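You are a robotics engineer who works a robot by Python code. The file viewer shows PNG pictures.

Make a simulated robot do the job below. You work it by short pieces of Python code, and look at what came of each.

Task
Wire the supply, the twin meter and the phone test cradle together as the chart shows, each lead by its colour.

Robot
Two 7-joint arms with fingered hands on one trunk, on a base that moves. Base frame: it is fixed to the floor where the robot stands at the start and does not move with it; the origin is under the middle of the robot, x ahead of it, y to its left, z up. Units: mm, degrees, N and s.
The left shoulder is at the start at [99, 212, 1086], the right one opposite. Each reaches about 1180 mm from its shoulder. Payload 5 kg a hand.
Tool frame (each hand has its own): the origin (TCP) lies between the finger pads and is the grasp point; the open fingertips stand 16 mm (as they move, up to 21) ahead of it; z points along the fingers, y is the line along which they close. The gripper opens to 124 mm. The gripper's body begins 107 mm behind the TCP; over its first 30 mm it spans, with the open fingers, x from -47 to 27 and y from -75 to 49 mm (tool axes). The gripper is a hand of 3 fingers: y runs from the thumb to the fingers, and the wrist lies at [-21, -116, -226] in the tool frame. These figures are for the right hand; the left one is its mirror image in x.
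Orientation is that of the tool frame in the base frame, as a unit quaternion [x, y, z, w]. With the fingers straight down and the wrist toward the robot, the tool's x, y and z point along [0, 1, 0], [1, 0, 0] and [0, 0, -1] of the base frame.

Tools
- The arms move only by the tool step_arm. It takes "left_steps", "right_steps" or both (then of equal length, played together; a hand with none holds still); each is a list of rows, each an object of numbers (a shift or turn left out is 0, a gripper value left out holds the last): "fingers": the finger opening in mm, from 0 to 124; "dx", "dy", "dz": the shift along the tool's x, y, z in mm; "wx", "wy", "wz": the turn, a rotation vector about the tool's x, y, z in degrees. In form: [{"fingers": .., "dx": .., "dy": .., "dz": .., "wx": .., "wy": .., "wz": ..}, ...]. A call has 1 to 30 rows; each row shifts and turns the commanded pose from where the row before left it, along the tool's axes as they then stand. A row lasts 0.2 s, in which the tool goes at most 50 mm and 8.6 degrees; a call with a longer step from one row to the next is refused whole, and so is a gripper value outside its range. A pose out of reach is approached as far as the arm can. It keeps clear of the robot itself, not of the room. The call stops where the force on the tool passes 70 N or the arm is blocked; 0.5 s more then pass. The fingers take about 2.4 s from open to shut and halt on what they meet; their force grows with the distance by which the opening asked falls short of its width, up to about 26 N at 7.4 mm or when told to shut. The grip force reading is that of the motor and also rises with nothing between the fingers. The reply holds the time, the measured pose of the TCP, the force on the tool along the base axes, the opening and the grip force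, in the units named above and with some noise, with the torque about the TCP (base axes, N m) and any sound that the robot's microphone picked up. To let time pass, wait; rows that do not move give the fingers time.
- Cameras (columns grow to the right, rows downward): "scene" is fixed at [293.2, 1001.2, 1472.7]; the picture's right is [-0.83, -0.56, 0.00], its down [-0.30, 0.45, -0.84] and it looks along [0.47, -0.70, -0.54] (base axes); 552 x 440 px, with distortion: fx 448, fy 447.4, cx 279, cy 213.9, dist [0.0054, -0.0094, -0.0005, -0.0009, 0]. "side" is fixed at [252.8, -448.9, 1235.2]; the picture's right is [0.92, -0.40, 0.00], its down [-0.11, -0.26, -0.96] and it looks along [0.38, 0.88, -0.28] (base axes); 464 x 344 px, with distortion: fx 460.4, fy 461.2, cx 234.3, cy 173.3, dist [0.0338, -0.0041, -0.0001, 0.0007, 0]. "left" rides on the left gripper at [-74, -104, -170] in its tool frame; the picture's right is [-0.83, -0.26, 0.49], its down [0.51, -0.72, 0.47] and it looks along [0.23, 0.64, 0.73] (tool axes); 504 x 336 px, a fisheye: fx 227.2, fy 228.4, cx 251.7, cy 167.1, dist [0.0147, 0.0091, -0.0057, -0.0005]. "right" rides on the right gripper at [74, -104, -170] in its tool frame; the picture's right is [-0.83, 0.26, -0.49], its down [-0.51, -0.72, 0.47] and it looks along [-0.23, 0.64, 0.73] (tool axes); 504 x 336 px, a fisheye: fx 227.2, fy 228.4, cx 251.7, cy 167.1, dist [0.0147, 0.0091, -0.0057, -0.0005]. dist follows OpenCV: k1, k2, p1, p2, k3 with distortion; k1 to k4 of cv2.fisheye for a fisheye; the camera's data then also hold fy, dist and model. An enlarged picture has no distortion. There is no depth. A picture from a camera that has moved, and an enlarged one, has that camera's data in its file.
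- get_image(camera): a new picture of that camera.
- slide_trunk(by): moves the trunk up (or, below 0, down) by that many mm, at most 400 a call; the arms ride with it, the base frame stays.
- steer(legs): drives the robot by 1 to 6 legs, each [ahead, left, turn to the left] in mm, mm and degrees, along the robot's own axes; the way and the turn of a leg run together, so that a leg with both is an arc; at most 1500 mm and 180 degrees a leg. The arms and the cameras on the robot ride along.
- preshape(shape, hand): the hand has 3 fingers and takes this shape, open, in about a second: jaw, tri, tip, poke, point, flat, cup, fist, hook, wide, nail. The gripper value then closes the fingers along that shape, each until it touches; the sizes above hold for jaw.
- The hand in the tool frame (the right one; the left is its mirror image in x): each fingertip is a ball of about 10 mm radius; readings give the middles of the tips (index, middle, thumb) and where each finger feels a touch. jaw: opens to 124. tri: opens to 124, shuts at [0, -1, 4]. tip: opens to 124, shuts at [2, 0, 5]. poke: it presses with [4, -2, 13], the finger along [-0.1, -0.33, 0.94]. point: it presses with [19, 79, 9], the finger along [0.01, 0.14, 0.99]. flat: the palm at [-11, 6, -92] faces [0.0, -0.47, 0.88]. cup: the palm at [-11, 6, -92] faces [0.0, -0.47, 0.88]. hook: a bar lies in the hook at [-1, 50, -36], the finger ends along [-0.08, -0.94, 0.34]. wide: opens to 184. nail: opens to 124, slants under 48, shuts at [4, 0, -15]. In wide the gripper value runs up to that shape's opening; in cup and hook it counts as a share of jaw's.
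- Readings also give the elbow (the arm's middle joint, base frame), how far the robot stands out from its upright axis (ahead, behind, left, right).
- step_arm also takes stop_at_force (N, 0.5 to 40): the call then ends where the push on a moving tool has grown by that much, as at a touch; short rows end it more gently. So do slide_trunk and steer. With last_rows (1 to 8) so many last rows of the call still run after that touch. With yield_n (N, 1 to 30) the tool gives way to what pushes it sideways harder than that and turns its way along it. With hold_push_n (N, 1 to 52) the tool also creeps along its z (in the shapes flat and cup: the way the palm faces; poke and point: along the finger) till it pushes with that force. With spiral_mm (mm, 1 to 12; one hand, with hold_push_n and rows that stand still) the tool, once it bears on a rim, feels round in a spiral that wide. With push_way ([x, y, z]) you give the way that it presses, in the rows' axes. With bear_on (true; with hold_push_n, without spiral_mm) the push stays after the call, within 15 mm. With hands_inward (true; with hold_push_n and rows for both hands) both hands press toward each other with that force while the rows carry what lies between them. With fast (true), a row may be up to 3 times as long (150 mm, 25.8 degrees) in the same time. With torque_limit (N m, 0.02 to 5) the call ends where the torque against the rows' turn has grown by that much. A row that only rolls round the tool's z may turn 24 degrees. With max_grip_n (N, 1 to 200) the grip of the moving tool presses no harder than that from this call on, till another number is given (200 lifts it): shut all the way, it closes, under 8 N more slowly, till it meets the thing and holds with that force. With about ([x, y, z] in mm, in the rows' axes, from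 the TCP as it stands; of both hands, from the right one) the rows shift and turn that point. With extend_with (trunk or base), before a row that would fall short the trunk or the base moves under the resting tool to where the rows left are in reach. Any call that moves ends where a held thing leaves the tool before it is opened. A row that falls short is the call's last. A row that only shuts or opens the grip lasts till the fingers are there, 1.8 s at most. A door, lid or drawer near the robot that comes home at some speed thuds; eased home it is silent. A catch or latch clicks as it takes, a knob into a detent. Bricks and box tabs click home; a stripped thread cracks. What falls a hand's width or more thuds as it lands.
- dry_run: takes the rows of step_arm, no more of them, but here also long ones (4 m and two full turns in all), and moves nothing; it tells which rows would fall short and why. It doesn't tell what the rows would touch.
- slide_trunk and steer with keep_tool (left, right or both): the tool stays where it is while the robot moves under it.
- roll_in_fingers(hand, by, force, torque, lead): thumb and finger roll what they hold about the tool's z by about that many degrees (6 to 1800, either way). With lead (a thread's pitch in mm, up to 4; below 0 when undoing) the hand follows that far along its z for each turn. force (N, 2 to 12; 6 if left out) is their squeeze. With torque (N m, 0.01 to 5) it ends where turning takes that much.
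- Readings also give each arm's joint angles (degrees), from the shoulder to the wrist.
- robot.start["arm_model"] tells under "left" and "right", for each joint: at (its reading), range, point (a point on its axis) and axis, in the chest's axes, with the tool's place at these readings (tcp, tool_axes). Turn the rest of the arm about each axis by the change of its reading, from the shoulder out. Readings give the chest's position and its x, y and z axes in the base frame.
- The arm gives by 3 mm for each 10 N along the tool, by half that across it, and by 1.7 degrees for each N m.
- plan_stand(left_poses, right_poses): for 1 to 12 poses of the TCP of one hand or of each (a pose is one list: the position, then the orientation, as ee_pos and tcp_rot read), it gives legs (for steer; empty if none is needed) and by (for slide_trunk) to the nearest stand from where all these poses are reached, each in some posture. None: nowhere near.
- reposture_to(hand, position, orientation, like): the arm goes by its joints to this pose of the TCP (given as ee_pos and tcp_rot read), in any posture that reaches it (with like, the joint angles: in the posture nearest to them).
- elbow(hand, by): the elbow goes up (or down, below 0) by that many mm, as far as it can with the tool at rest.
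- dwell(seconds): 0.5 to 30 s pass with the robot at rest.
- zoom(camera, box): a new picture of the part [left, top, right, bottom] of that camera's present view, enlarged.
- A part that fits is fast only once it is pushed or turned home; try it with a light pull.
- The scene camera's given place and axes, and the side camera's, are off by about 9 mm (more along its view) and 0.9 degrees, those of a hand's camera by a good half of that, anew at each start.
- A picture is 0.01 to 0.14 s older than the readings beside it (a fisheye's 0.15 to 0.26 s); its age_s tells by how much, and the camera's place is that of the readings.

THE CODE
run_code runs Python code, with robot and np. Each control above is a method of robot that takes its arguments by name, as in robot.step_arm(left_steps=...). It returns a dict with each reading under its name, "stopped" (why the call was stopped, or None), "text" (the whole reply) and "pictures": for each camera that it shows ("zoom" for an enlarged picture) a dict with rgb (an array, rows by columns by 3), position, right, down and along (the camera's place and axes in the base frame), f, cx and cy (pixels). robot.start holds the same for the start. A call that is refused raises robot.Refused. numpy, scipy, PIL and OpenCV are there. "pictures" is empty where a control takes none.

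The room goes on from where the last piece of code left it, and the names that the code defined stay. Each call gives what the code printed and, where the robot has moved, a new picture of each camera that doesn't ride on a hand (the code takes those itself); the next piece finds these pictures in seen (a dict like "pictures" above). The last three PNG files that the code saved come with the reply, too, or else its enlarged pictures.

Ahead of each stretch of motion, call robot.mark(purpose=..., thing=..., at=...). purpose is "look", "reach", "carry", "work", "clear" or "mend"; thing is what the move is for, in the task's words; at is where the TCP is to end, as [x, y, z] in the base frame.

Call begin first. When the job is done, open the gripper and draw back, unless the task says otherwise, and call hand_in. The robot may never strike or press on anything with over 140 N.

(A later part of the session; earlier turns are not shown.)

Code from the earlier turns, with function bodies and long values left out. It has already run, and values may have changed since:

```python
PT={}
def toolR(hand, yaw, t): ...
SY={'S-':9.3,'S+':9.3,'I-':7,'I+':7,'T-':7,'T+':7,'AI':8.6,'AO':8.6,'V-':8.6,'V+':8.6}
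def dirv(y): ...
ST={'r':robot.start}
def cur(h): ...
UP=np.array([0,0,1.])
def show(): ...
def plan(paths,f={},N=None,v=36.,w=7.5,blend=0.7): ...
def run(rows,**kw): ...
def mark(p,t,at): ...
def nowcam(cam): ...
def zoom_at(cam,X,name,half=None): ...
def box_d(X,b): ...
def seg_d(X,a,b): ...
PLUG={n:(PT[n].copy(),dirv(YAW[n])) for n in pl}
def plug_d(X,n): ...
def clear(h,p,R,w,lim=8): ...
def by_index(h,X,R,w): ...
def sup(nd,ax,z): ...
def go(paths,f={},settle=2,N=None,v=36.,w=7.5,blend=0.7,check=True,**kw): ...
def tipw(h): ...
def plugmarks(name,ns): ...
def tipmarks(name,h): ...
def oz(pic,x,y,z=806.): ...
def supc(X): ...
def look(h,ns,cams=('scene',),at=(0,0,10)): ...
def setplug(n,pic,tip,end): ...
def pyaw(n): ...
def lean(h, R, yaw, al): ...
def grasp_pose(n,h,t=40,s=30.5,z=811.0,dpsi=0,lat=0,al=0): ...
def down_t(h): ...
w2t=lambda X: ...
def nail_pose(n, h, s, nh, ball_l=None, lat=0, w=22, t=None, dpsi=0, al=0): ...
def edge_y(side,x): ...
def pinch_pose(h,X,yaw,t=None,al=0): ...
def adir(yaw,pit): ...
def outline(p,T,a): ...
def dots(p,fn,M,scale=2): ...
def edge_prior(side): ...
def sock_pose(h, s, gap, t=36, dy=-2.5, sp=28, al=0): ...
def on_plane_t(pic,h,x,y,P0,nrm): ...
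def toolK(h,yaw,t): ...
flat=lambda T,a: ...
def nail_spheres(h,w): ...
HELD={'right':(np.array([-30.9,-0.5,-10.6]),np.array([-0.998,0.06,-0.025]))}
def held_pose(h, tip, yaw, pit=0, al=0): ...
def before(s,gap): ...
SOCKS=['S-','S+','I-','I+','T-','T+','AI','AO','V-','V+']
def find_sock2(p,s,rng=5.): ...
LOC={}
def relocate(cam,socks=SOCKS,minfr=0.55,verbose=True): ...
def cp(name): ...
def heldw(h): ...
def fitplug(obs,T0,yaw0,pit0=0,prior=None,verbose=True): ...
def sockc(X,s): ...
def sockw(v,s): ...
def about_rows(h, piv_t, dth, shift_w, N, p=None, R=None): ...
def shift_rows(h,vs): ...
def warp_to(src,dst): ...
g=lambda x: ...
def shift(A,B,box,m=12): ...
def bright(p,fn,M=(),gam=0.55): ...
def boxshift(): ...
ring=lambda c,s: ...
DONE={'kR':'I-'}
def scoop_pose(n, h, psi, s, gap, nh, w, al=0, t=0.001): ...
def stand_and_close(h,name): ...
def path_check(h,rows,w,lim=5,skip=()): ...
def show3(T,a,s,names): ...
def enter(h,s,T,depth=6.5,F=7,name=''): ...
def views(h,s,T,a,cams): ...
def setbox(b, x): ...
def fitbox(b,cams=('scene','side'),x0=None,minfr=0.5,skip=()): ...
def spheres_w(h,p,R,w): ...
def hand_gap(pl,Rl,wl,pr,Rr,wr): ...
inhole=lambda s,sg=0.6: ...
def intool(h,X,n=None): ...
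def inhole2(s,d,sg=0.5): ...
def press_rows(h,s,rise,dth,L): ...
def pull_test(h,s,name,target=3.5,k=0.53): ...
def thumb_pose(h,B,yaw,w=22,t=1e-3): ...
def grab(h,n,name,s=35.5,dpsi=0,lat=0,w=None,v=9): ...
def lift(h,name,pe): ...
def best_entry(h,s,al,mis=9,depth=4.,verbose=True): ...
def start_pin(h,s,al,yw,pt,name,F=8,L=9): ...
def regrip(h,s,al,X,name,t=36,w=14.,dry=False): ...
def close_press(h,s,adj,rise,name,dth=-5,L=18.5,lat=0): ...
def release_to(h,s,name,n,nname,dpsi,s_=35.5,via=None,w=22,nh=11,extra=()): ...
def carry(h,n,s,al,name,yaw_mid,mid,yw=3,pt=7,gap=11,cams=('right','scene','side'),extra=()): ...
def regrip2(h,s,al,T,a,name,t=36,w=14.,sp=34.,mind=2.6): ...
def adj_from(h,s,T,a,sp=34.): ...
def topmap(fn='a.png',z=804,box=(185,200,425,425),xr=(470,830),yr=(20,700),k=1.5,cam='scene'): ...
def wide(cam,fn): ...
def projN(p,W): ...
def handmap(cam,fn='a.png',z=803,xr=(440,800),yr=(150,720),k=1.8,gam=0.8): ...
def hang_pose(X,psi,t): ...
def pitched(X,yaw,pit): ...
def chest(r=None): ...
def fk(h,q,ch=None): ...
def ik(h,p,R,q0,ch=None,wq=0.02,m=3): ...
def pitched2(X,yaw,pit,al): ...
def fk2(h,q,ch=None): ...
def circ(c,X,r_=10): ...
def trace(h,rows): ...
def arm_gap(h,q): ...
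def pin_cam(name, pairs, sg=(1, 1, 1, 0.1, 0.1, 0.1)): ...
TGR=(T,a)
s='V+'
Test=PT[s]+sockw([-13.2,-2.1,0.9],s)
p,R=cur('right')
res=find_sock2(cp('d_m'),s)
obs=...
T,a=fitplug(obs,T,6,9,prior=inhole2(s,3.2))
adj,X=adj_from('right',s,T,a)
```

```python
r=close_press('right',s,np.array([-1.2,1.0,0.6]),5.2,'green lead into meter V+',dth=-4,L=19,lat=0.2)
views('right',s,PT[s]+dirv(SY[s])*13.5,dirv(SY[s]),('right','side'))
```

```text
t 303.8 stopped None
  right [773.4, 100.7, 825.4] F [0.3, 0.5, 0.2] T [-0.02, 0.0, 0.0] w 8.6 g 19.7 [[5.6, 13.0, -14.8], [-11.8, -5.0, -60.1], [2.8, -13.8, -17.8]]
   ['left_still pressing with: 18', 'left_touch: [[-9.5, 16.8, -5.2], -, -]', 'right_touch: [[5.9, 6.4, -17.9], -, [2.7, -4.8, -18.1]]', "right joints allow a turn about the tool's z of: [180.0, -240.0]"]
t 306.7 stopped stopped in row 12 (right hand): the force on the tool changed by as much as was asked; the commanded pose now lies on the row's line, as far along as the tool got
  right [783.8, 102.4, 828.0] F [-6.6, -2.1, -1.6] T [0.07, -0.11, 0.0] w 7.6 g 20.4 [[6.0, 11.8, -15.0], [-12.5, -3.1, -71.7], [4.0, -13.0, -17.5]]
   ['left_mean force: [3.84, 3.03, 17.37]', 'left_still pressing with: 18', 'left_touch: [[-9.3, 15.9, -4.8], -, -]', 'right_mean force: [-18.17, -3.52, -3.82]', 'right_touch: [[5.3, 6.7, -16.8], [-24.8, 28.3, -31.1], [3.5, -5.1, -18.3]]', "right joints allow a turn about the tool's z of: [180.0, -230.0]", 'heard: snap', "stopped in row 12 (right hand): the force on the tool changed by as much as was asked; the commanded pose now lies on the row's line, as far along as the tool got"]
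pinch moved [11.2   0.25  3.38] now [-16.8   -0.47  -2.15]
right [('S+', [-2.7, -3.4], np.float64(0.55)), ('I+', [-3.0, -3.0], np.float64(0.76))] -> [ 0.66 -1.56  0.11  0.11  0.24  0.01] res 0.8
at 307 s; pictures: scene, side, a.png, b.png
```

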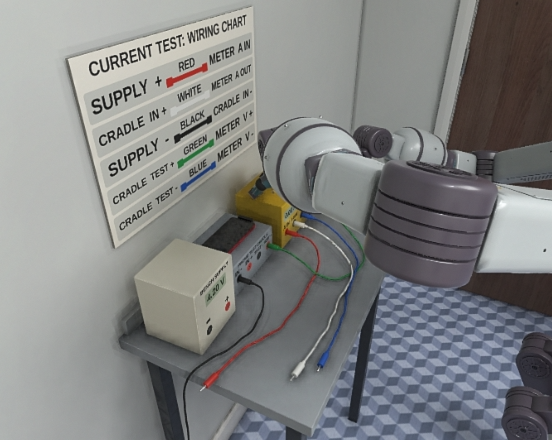

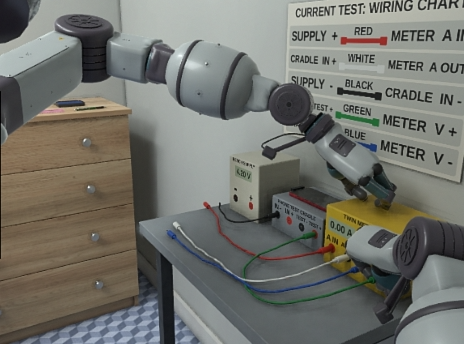

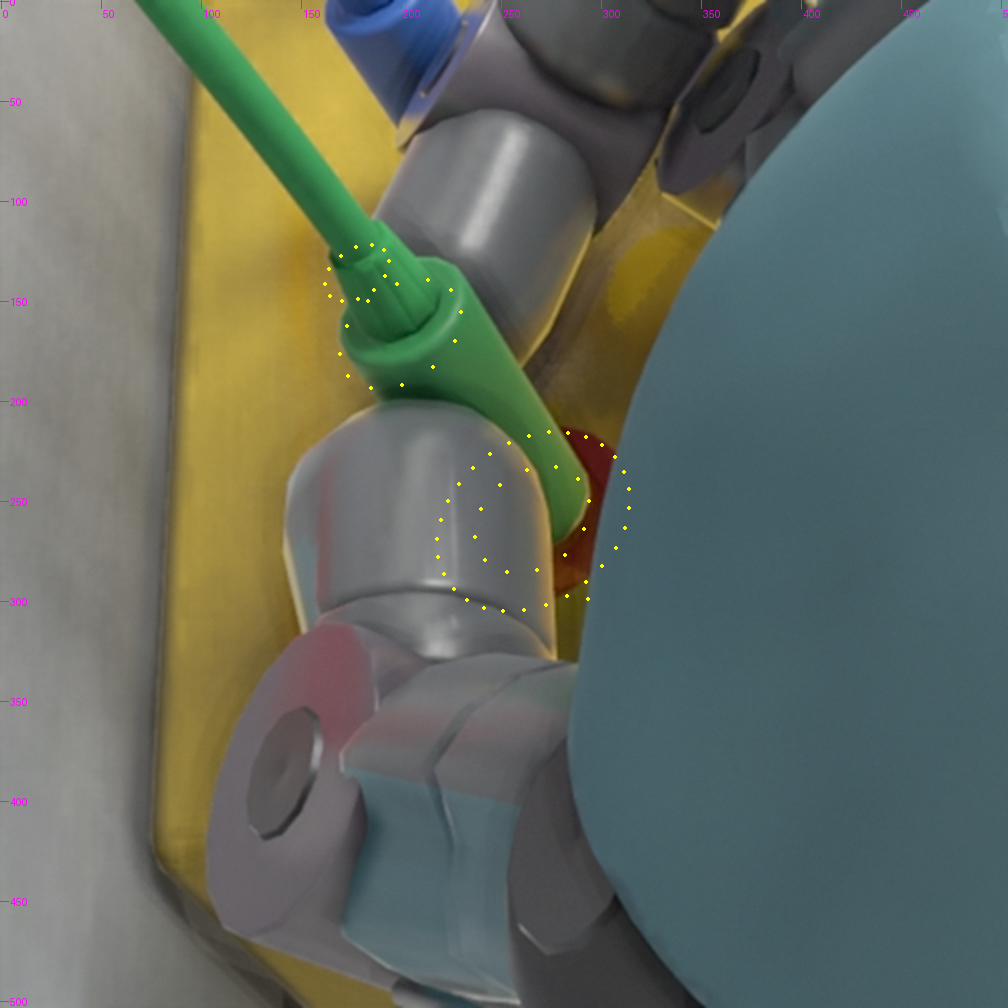

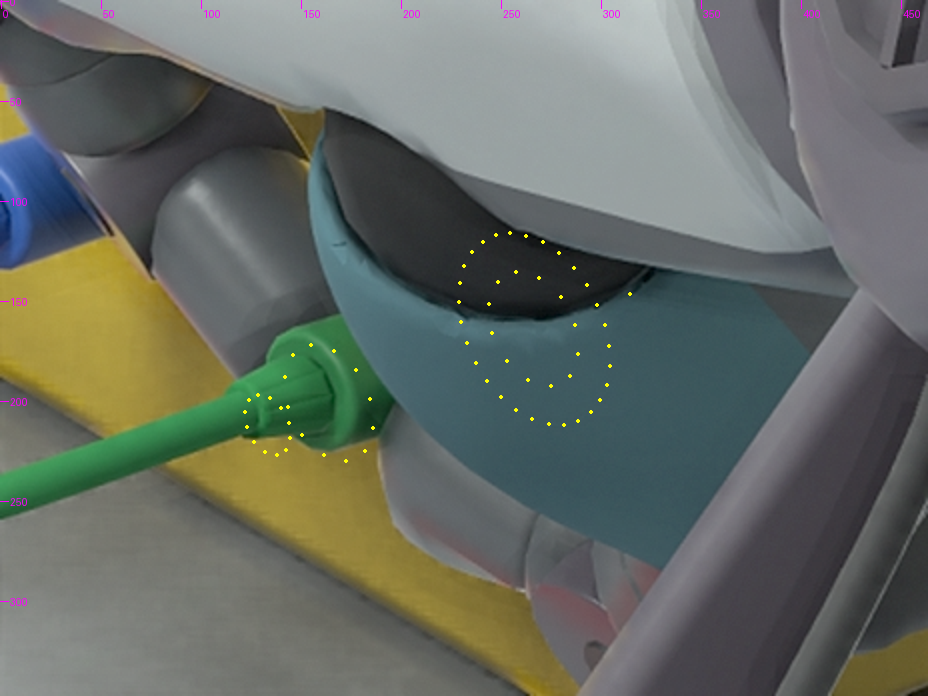

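```python
ST['r']['right_mean force']=ST['r']['right_force']
r=pull_test('right',s,'green lead in meter V+',4.0,0.5)
```

```text
t 307.8 stopped None
  right [781.8, 101.4, 827.7] F [5.3, 0.4, -1.1] T [0.01, 0.07, -0.02] w 6.0 g 20.0 [[5.4, 13.6, -14.8], [-12.5, -3.1, -71.7], [3.6, -13.1, -17.0]]
   ['left_mean force: [2.29, 2.28, 18.86]', 'left_still pressing with: 18', 'left_touch: [[-8.9, 15.3, -5.2], -, -]', 'right_mean force: [5.36, -0.63, -1.51]', 'right_touch: [[4.9, 6.6, -16.4], -, [3.4, -5.4, -17.0]]', "right joints allow a turn about the tool's z of: [180.0, -230.0]"]
pull 5.2553888309078145 moved [-2.1  -0.77 -0.3 ]
at 308 s; pictures: scene, side
```

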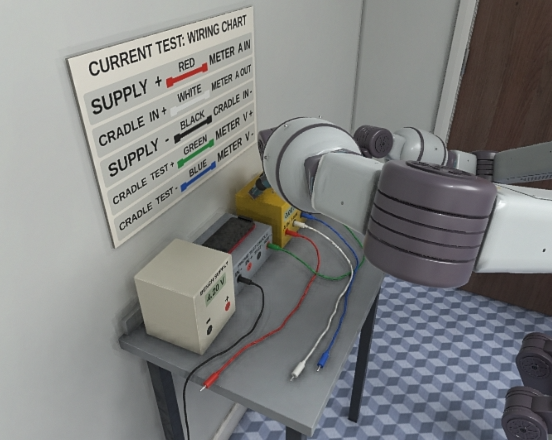

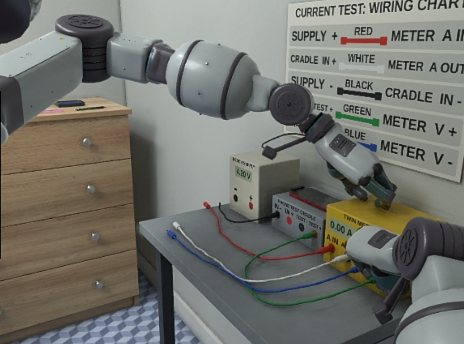

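```python
DONE['gR']='V+';PLUG['gR']=(PT['V+']+dirv(SY['V+'])*13.5,dirv(SY['V+']))
LOC.clear();fitbox('cradle',skip=('I-','T+'))
for n,s_ in DONE.items(): PLUG[n]=(PT[s_]+dirv(SY[s_])*13.5,dirv(SY[s_]))
topmap('a.png');p=zoom_at('scene',[530,530,806],'s_t',46);bright(p,'b.png',(),0.8);p=zoom_at('side',[530,530,806],'d_t',39);bright(p,'c.png',(),0.8)
```

```text
cradle [ 0.59 -0.41  0.39] [('scene', 'I+', np.float64(0.98)), ('scene', 'T-', np.float64(0.92)), ('side', 'I+', np.float64(1.0)), ('side', 'T-', np.float64(1.0))] res [ 0.3 -0.5  0.2 -0.7 -0.  -0.7 -0.3 -1.3]
at 308 s; pictures: a.png, b.png, c.png
```

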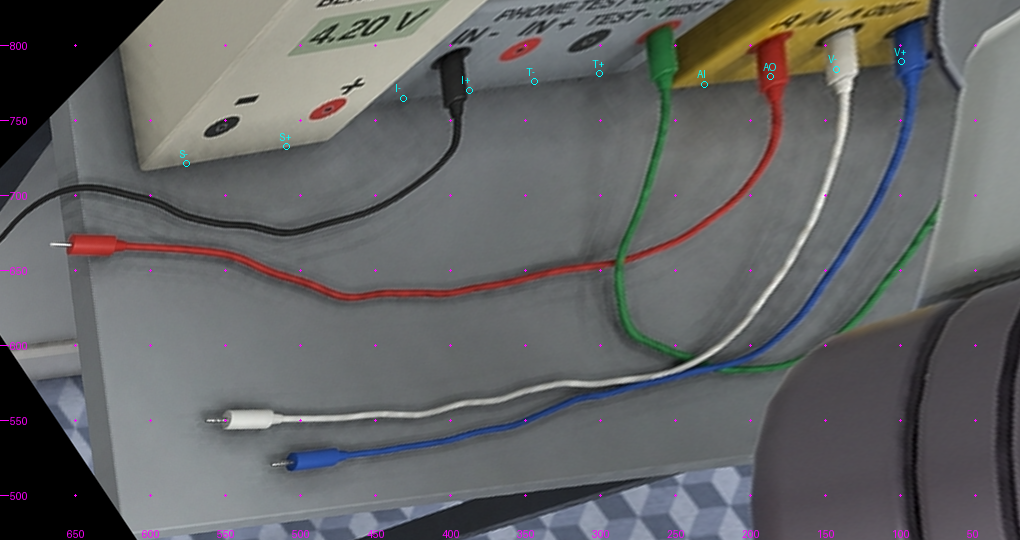

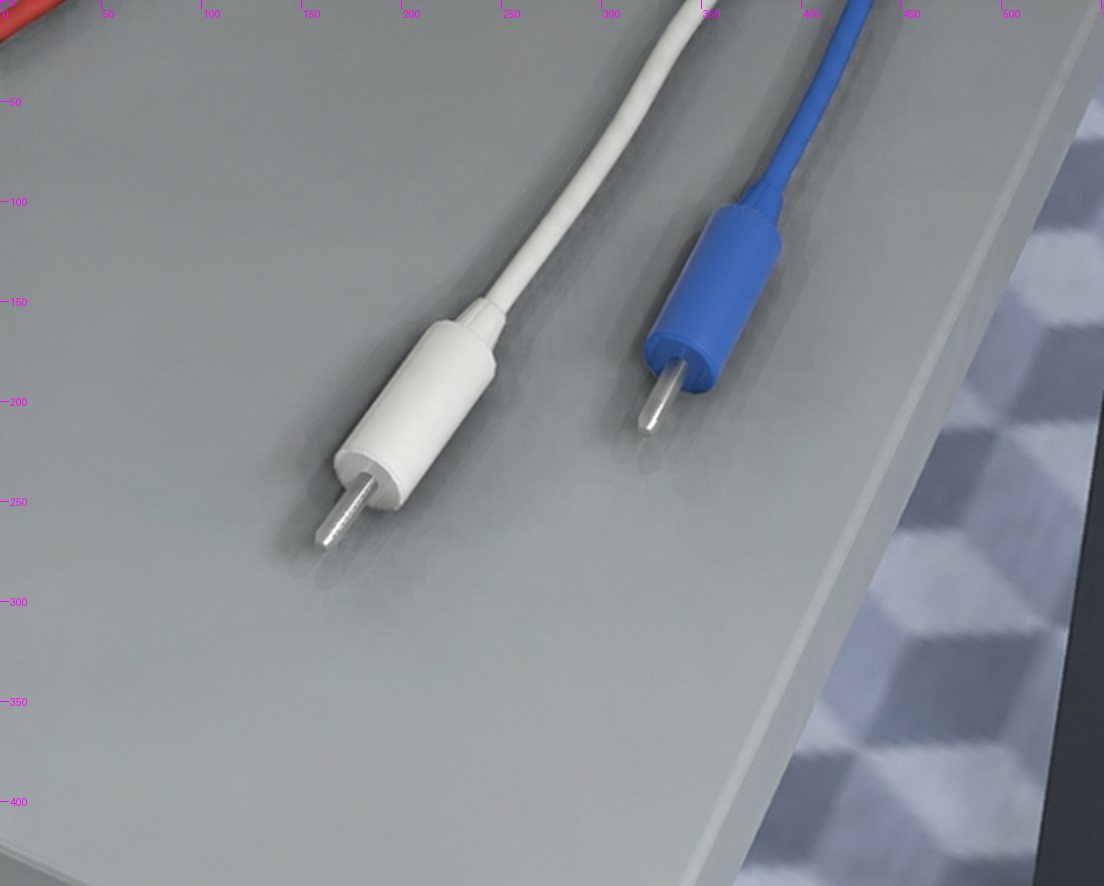

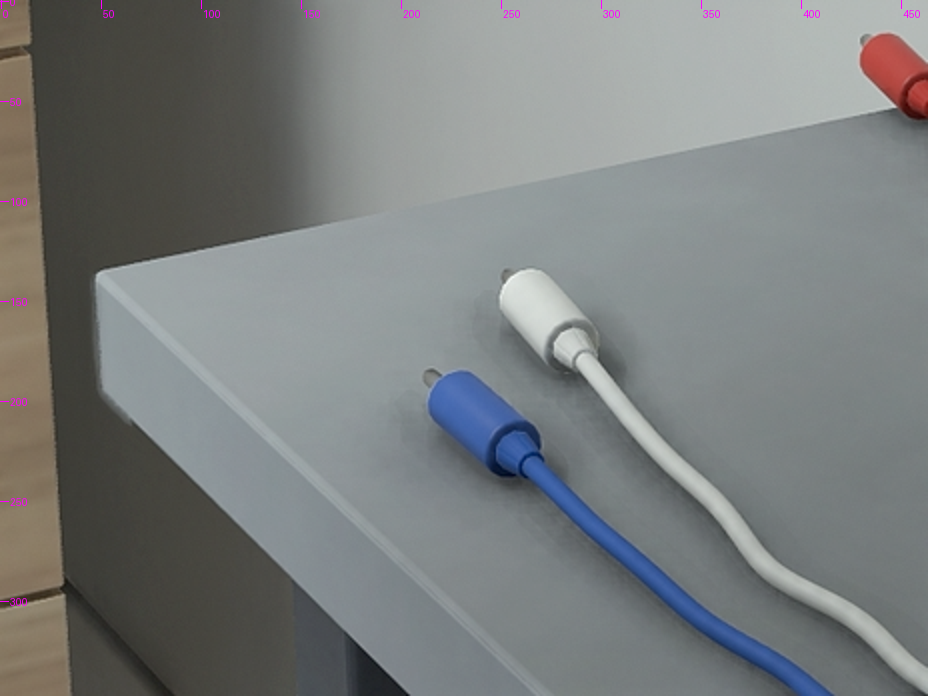

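```python
obs=[('s_t',0,646,433,0.4),('s_t',13.5,681,362,0.4),('s_t','e',665,305),('s_t','e',700,232),('s_t','e',735,345),('s_t','e',770,270),('s_t',49.7,769,189,0.6),('d_t',49.7,532,466,0.5),('d_t','e',490,390),('d_t','e',460,441)]
PLUG['bL']=fitplug(obs,np.array([520,520,806.]),98,prior=flat)
obs=[('s_t',0,321,548,0.4),('s_t',13.5,369,480,0.4),('s_t','e',365,415),('s_t','e',415,343),('s_t','e',430,465),('s_t','e',480,395),('s_t',49.7,493,307,0.6),('d_t',49.7,584,361,0.5),('d_t','e',565,293),('d_t','e',522,335)]
PLUG['wL']=fitplug(obs,np.array([550,563,806.]),91,prior=flat)
def occl(h,p,R,q,cam,Xs,w=30):
    _,_,pts,ax=fk2(h,q);Wc=pts[5];S=[(X,r_) for n,X,r_ in spheres_w(h,p,R,w)]+[(Wc+ax[4]*L,r_) for L,r_ in ((60,45),(110,58),(160,62),(220,55),(300,50),(400,60))]
    o=nowcam(cam)['position'];out=[]
    for X in Xs:
        d=(X-o)/np.linalg.norm(X-o);out.append(round(min(np.linalg.norm(np.cross(C-o,d))-r_ for C,r_ in S)))
    return out
q0=np.array(ST['r']['right_joint angles']);Xs=[PT['T+'],PT['T-'],PT['I+'],PT['S+'],np.array([530,480,805.]),np.array([660,620,805.])]
for X,yw,t,al in [([660,20,900],10,32,18),([680,-20,900],15,25,18),([690,-30,880],10,20,25),([670,-60,900],20,30,18),([640,-60,880],20,30,25)]:
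    p,R=pinch_pose('right',X,yw,t,al);q,e=ik('right',p,R,q0);print(X,yw,t,al,round(e,1),occl('right',p,R,q,'side',Xs),fk2('right',q)[2][3].round())
```

```text
tip [519.66 520.23 805.65] yaw 97.4 pitch -0.3 sd [0.3  0.32 0.27 0.55 0.48]
  res s/0:[-0.1, -0.6] s/13.5:[-0.4, 0.6] s/e:[0.9] s/e:[1.9] s/e:[1.5] s/e:[0.7] s/49.7:[-0.6, 0.4] d/49.7:[1.2, 0.3] d/e:[0.3] d/e:[-0.6]
tip [549.26 564.05 805.61] yaw 91.0 pitch -0.3 sd [0.31 0.31 0.29 0.57 0.48]
  res s/0:[-0.2, -0.6] s/13.5:[-0.3, 0.0] s/e:[1.0] s/e:[2.0] s/e:[1.3] s/e:[1.4] s/49.7:[-0.5, 0.7] d/49.7:[0.8, 0.4] d/e:[1.8] d/e:[0.8]
[660, 20, 900] 10 32 18 0.0 [2, 22, 41, 98, 184, 154] [ 398. -503.  850.]
[680, -20, 900] 15 25 18 0.0 [50, 69, 87, 142, 231, 196] [ 403. -505.  859.]
[690, -30, 880] 10 20 25 0.0 [76, 97, 115, 171, 256, 223] [ 383. -504.  834.]
[670, -60, 900] 20 30 18 0.0 [67, 85, 103, 154, 231, 202] [ 371. -530.  852.]
[640, -60, 880] 20 30 25 0.0 [66, 84, 100, 148, 214, 191] [ 331. -536.  819.]
at 308 s; pictures: none, as the robot has not moved
```

```python
s='V+';p0,R0=cur('right');pr,Rr=pinch_pose('right',[680,-20,900],15,25,18)
mark('clear','green lead, right plug',pr)
r=run({'right_steps':[dict(shift_rows('right',[sockw([1.5,-1.0,0.8],s)])[0],fingers=14.0),{'dx':0.0},{'dx':0.0}]})
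p0,R0=cur('right');wr=[(p0+sockw([-14,-8,20],s),R0,8),(p0+sockw([-50,-45,55],s),R0,20),(pr,Rr,20)]
pl0,Rl0=cur('left');ph,Rh=nail_pose('bL','left',36.3,11,w=19.5,dpsi=-4,lat=-0.8);ph=ph+[0,0,6]
wl=[(pl0+[-8,4,32],Rl0,16),(*pinch_pose('left',[740,320,985],25,22,0),36),(*pinch_pose('left',[590,440,915],68,5,0),36),(ph+[2,-2,26],Rh,28),(ph,Rh,12)]
rows=plan({'left':wl,'right':wr});print(len(rows['left_steps']));path_check('left',rows,22,4);path_check('right',rows,14,2)
print(min(hand_gap(*a_,22,*b_,20) for a_,b_ in zip(trace('left',rows),trace('right',rows))))
mark('reach','blue lead, left plug',ph-[0,0,6])
r=go({'left':wl,'right':wr},f={'left':{6:19.5},'right':{8:30}},settle=3)
if r:
    relocate('left',socks=[x for x in SOCKS if x not in DONE.values()])
    look('left',['bL','wL'],('side','scene'),at=(0,0,5));print(r['left_joint angles'],r['left_elbow'],ph)
```

```text
t 308.9 stopped None
  right [780.6, 101.9, 829.5] F [-0.1, 0.0, -0.2] T [0.0, 0.0, -0.01] w 13.3 g 0.0 [[5.3, 16.4, -14.9], [-12.5, -3.1, -71.7], [3.4, -17.1, -17.7]]
   ['left_mean force: [2.13, 2.45, 19.26]', 'left_still pressing with: 18', 'left_touch: [[-8.7, 15.6, -3.8], -, -]', 'right_mean force: [0.93, 0.09, -0.7]', "right joints allow a turn about the tool's z of: [180.0, -230.0]"]
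20
  row 0 [780. 101. 830.] [(-0.3, 'tb', 'gR'), (0.9, 'ib', 'gR')]
  row 1 [778. 100. 833.] [(0.3, 'tb', 'gR'), (0.9, 'ib', 'gR')]
  row 2 [776.  99. 836.] [(1.5, 'ib', 'gR'), (1.7, 'tb', 'gR')]
(np.float64(85.6), 'mcp', 'mmcp')
t 314.2 stopped None
  left [523.1, 492.4, 810.7] F [0.8, -0.4, 1.4] T [0.02, 0.0, -0.01] w 18.9 g 0.0 [[-4.7, 20.3, -13.5], [12.6, -4.0, -56.4], [-3.3, -21.4, -17.0]]
  right [691.0, -13.6, 888.2] F [0.6, 0.8, 0.2] T [0.01, -0.02, -0.01] w 30.4 g 0.1 [[3.9, 24.8, -13.7], [-11.3, -3.9, -56.4], [2.2, -25.5, -17.4]]
   ['left_mean force: [0.11, 0.35, -0.04]', 'right_mean force: [0.18, 0.18, 0.05]', "left joints allow a turn about the tool's z of: [210.0, -120.0]", "right joints allow a turn about the tool's z of: [130.0, -160.0]"]
left [('S+', [1.9, -0.8], np.float64(1.0)), ('I+', [1.6, -1.0], np.float64(1.0)), ('T-', [1.5, -1.1], np.float64(1.0))] -> [ 0.37 -0.96  0.38  0.16  0.1  -0.03] res 0.3
[2.1, 62.7, 41.5, 133.5, 59.2, -75.7, 26.5] [10.3, 650.4, 908.8] [523.29 488.48 814.9 ]
at 314 s; pictures: scene, side, a.png, b.png, c.png
```

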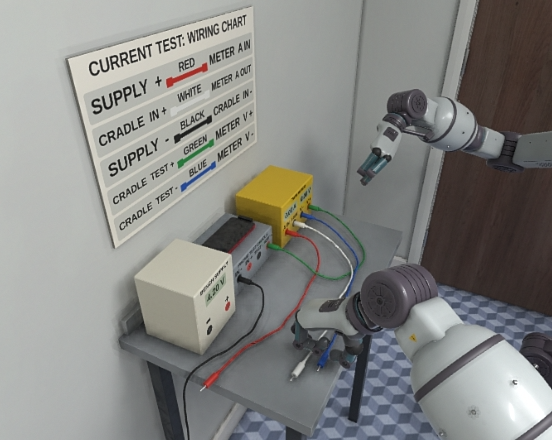

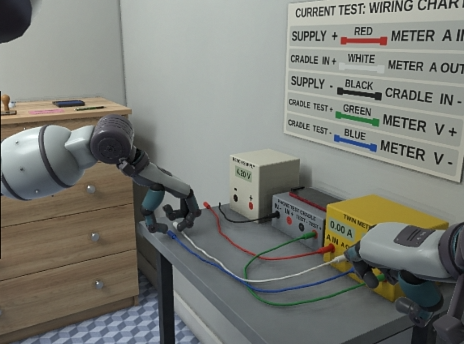

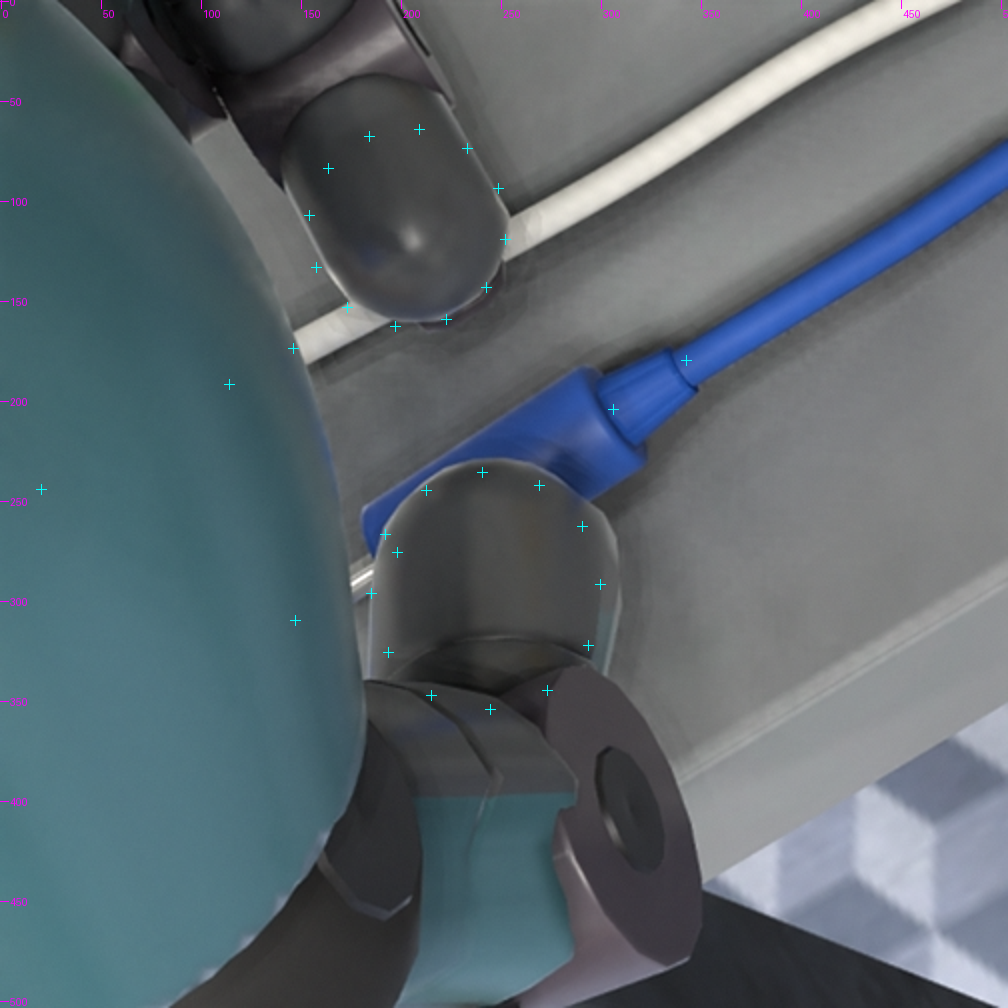

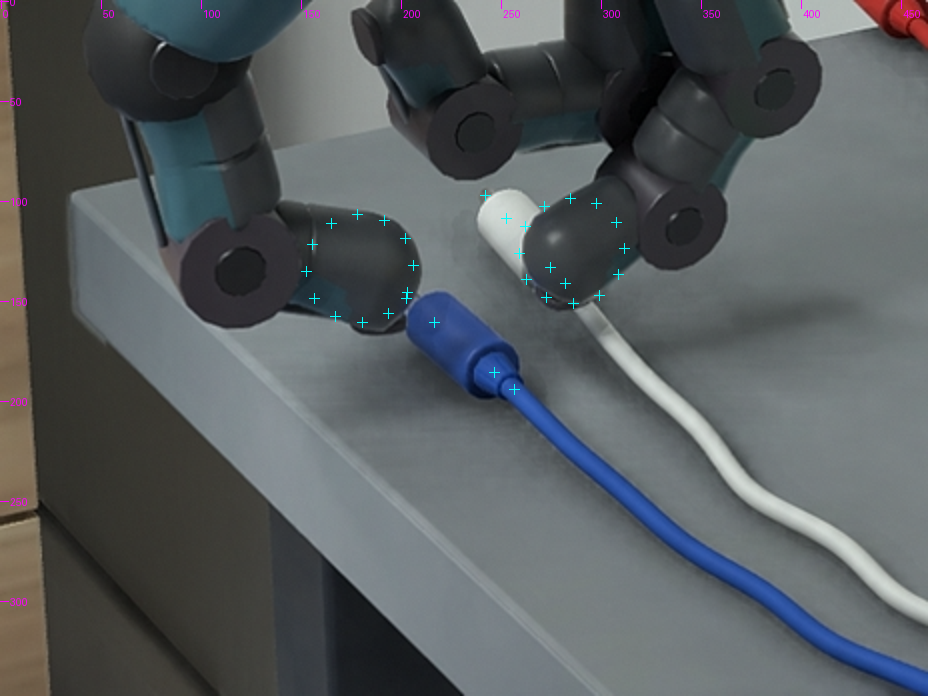

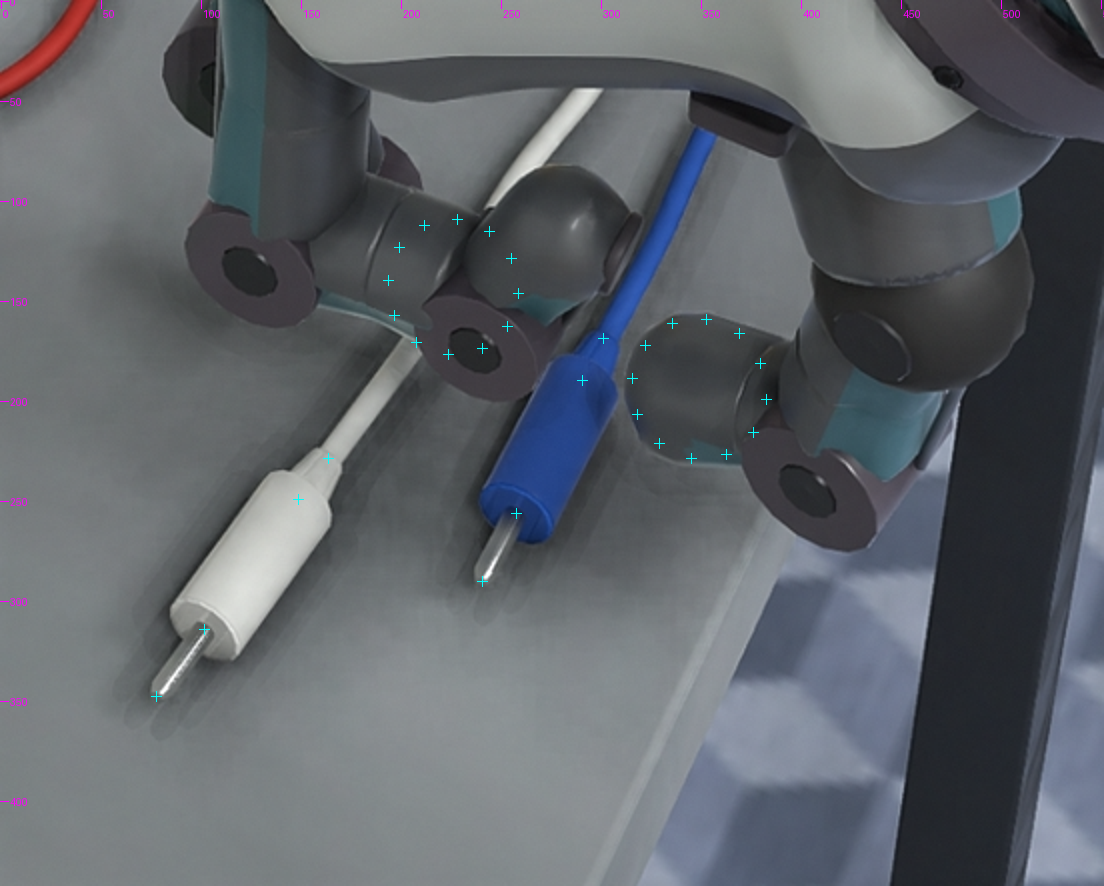

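```python
r=grab('left','bL','blue lead, left plug',36.0,-4,-0.8)
print(r.get('left_touch'))
p,R=cur('left');T,a=PLUG['bL'];print(R.T@(T-p),R.T@a)
look('left',['bL'],('scene',),at=(5,0,-10))
HELD['left']=(np.array([32.3,1.2,-11.5]),np.array([1,0.04,-0.02]))
q=np.array(ST['r']['left_joint angles']);s='T-'
for al in (8,10,12,14):
    for yw,pt in [(-3,7.5),(0,8)]:
        pe,Re=held_pose('left',PT[s]+dirv(SY[s])*3.5,SY[s]+yw,pt,al);qq=ik('left',pe,Re,q)[0];print(al,yw,pt,[c for c in clear('left',pe,Re,5,8) if c[2] not in('bL',) and c[1]!='wrist'],arm_gap('left',qq),fk2('left',qq)[2][3].round())
```

```text
t 315.2 stopped None
  left [523.7, 489.7, 797.1] F [-0.9, -0.1, 2.5] T [0.01, 0.01, -0.01] w 19.0 g 0.0 [[-4.7, 20.3, -13.5], [12.6, -4.0, -56.4], [-3.3, -21.4, -17.0]]
   ["left joints allow a turn about the tool's z of: [210.0, -80.0]"]
t 316.4 stopped None
  left [523.5, 489.9, 796.2] F [0.4, 0.1, 2.5] T [0.02, -0.08, 0.04] w 20.7 g 0.1 [[-4.7, 20.0, -15.2], [12.6, -4.0, -56.4], [-3.3, -21.4, -17.0]]
   ['left_mean force: [0.14, 0.41, 1.72]', 'right_mean force: [-0.04, -0.04, -0.08]', "left joints allow a turn about the tool's z of: [210.0, -80.0]"]
  stand z 796.2
t 318.1 stopped None
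  left [523.5, 489.8, 796.3] F [0.5, -0.1, 3.6] T [-0.02, -0.06, 0.06] w 5.2 g 5.3 [[-5.9, 10.3, -14.9], [12.6, -4.4, -64.7], [-2.4, -15.5, -16.8]]
   ['left_mean force: [0.75, 0.87, 3.06]', 'left_touch: [[-6.7, 3.5, -10.5], -, [-2.7, -6.3, -11.6]]', 'right_mean force: [-0.19, -0.47, 0.46]', "left joints allow a turn about the tool's z of: [210.0, -80.0]"]
[[-6.7, 3.5, -10.5], None, [-2.7, -6.3, -11.6]]
[30.57 -1.86 -9.49] [ 1.   -0.07  0.  ]
8 -3 7.5 [(6.0, 'mpip', 'cradle'), (6.6, 'mdip', 'cradle'), (7.1, 'dip', 'gL')] (np.float64(15.3), 'flange', 'supply') [358. 486. 793.]
8 0 8 [(4.4, 'mpip', 'cradle'), (4.8, 'dip', 'gL'), (6.9, 'mdip', 'cradle')] (np.float64(17.0), 'flange', 'supply') [351. 491. 790.]
10 -3 7.5 [(6.1, 'mpip', 'cradle'), (6.5, 'mdip', 'cradle'), (8.0, 'dip', 'gL')] (np.float64(9.2), 'flange', 'supply') [357. 484. 789.]
10 0 8 [(4.6, 'mpip', 'cradle'), (5.7, 'dip', 'gL'), (6.9, 'mdip', 'cradle')] (np.float64(11.0), 'flange', 'supply') [349. 489. 787.]
12 -3 7.5 [(6.2, 'mpip', 'cradle'), (6.5, 'mdip', 'cradle')] (np.float64(3.1), 'flange', 'supply') [356. 481. 786.]
12 0 8 [(4.8, 'mpip', 'cradle'), (6.6, 'dip', 'gL'), (6.9, 'mdip', 'cradle')] (np.float64(5.0), 'flange', 'supply') [348. 486. 784.]
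14 -3 7.5 [(6.3, 'mpip', 'cradle'), (6.4, 'mdip', 'cradle')] (np.float64(-2.4), 'flange', 'supply') [356. 478. 783.]
14 0 8 [(4.9, 'mpip', 'cradle'), (6.9, 'mdip', 'cradle'), (7.5, 'dip', 'gL')] (np.float64(-0.7), 'flange', 'supply') [347. 483. 780.]
at 318 s; pictures: scene, side, a.png, b.png
```

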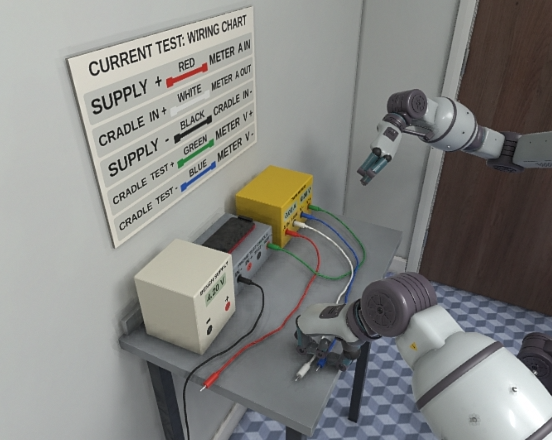

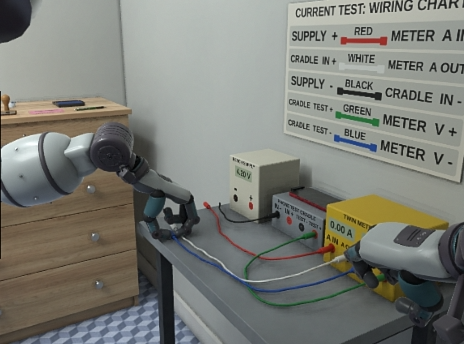

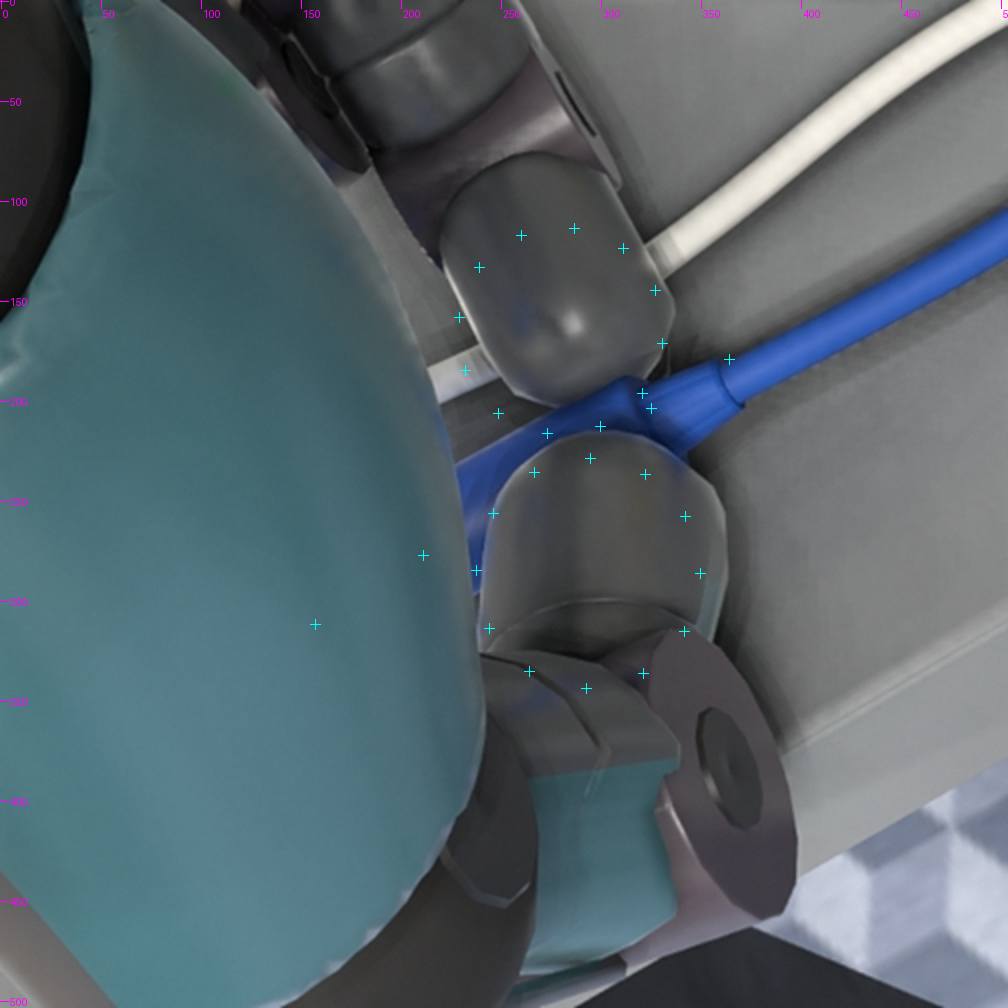

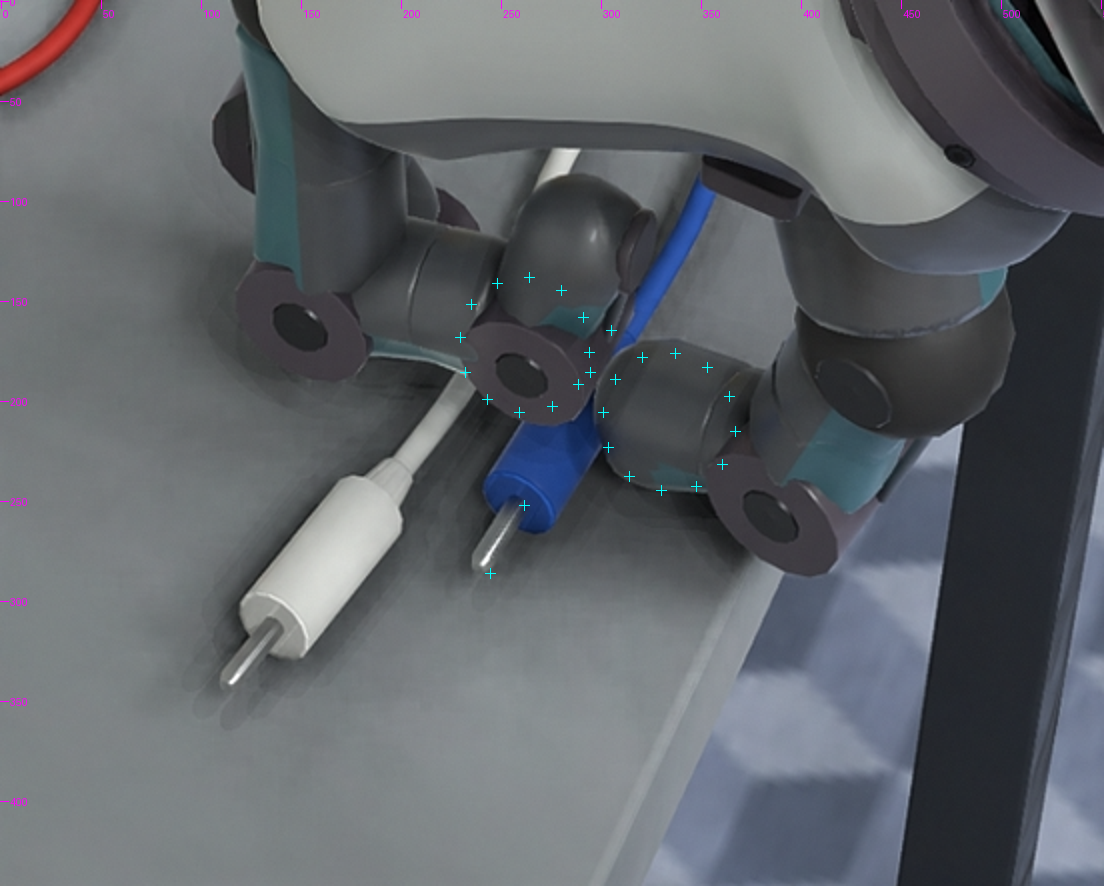

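```python
def bench_d(X):
    n=dirv(7.2);u=np.cross(UP,n);C=np.array([476,615,800.]);q=np.array([-(X-C)@n,(X-C)@u,max(X[2]-800,770-X[2])]);return np.linalg.norm(np.maximum(q,0))+min(q.max(),0)
def arm_bench(h,q):
    _,_,pts,ax=fk2(h,q);return round(min([bench_d(pts[5]+ax[4]*L)-r_ for L,r_ in ((60,45),(110,58),(160,62),(220,55),(300,50))]+[bench_d(pts[4])-50,bench_d(pts[3])-75]))
s='T-';pe,Re=held_pose('left',before(s,12),SY[s]-1,7,9)
wl=[(*held_pose('left',[560,480,890],75,2,0),28),(*held_pose('left',[645,400,910],42,2,3),34),(*held_pose('left',[716,346,866],13,5,7),26),(pe-dirv(SY[s])*13+[0,0,3],Re,18),(pe,Re,12)]
rows=plan({'left':wl});path_check('left',rows,5,6,skip=('bL',));q=np.array(ST['r']['left_joint angles'])
G=np.array([-4.7,-1.2,-15.8]);Rt=lean('left',toolR('left',SY[s],36),SY[s],18)
for p,R in trace('left',rows)+[held_pose('left',PT[s]+dirv(SY[s])*3.5,SY[s]-1,7.5,9),(PT[s]+sockw([-31,0,-4],s)-Rt@G,Rt)]:
    q,e=ik('left',p,R,q);print(p.round(),arm_gap('left',q),arm_bench('left',q),fk2('left',q)[2][3].round())
```

```text
[527. 485. 805.] (np.float64(256.6), 'flange', 'supply') 202 [  9. 645. 904.]
[534. 475. 826.] (np.float64(253.2), 'flange', 'supply') 211 [ 24. 654. 920.]
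[542. 463. 850.] (np.float64(251.5), 'flange', 'supply') 223 [ 42. 664. 939.]
[551. 451. 871.] (np.float64(249.7), 'flange', 'supply') 236 [ 59. 672. 961.]
[564. 436. 881.] (np.float64(239.6), 'flange', 'supply') 240 [ 75. 679. 984.]
[579. 421. 886.] (np.float64(223.7), 'flange', 'supply') 242 [  93.  685. 1012.]
[595. 405. 890.] (np.float64(207.3), 'flange', 'supply') 247 [ 112.  689. 1048.]
[610. 390. 895.] (np.float64(190.0), 'flange', 'supply') 255 [ 134.  689. 1089.]
[626. 376. 893.] (np.float64(169.9), 'flange', 'supply') 259 [ 158.  686. 1125.]
[642. 365. 884.] (np.float64(144.0), 'flange', 'supply') 255 [ 184.  679. 1150.]
[658. 355. 872.] (np.float64(116.5), 'flange', 'supply') 248 [ 212.  671. 1164.]
[673. 345. 861.] (np.float64(89.8), 'flange', 'supply') 240 [ 241.  662. 1170.]
[689. 338. 850.] (np.float64(65.9), 'flange', 'supply') 231 [ 267.  653. 1171.]
[703. 336. 840.] (np.float64(45.6), 'flange', 'supply') 219 [ 285.  646. 1168.]
[717. 336. 831.] (np.float64(28.9), 'flange', 'supply') 210 [ 301.  640. 1164.]
[728. 336. 826.] (np.float64(19.3), 'flange', 'supply') 205 [ 312.  635. 1163.]
[733. 337. 825.] (np.float64(16.4), 'flange', 'supply') 204 [ 315.  633. 1163.]
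[748. 339. 825.] (np.float64(13.9), 'flange', 'supply') 204 [ 327.  627. 1163.]
[758. 337. 827.] (np.float64(51.1), 'flange', 'supply') 149 [ 237.  670. 1104.]
at 318 s; pictures: none, as the robot has not moved
```

```python
ok=lift('left','blue lead, left plug',pe);print(ok,ST['r'].get('left_touch'))
if ok:
    r=go({'left':wl},f={'left':0},settle=3,max_grip_n=12);print(r.get('left_touch'),r['left_elbow'],arm_gap('left',r['left_joint angles']))
    T,a=heldw('left');print(sockc(T,s));views('left',s,T,a,('left','right','side'))
```

```text
t 319.2 stopped None
  left [524.4, 488.7, 816.8] F [-1.3, -0.5, -0.6] T [0.02, 0.05, 0.0] w 5.1 g 5.4 [[-5.9, 10.3, -14.9], [12.4, -3.3, -67.7], [-2.5, -14.7, -16.0]]
   ['left_touch: [[-4.5, 4.5, -10.1], -, [-3.2, -6.4, -11.7]]', "left joints allow a turn about the tool's z of: [210.0, -120.0]"]
True [[-4.5, 4.5, -10.1], None, [-3.2, -6.4, -11.7]]
t 323.3 stopped None
  left [733.1, 337.6, 824.8] F [-0.4, -0.5, -0.1] T [0.0, 0.01, -0.01] w 3.4 g 11.9 [[-5.9, 10.3, -14.9], [12.2, -3.5, -70.6], [-2.4, -14.7, -17.7]]
   ['left_mean force: [-0.11, 0.02, -0.28]', 'left_touch: [[-2.8, 4.1, -8.8], -, [-2.0, -6.1, -10.1]]', 'right_mean force: [0.11, 0.09, 0.37]', "left joints allow a turn about the tool's z of: [130.0, -70.0]"]
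[[-2.8, 4.1, -8.8], None, [-2.0, -6.1, -10.1]] [315.5, 632.0, 1171.2] (np.float64(16.7), 'flange', 'supply')
[-11.76   0.68  -0.31]
left [] -> [0. 0. 0. 0. 0. 0.] res None
right [] -> [0. 0. 0. 0. 0. 0.] res None
at 323 s; pictures: scene, side, a.png, b.png, c.png
```

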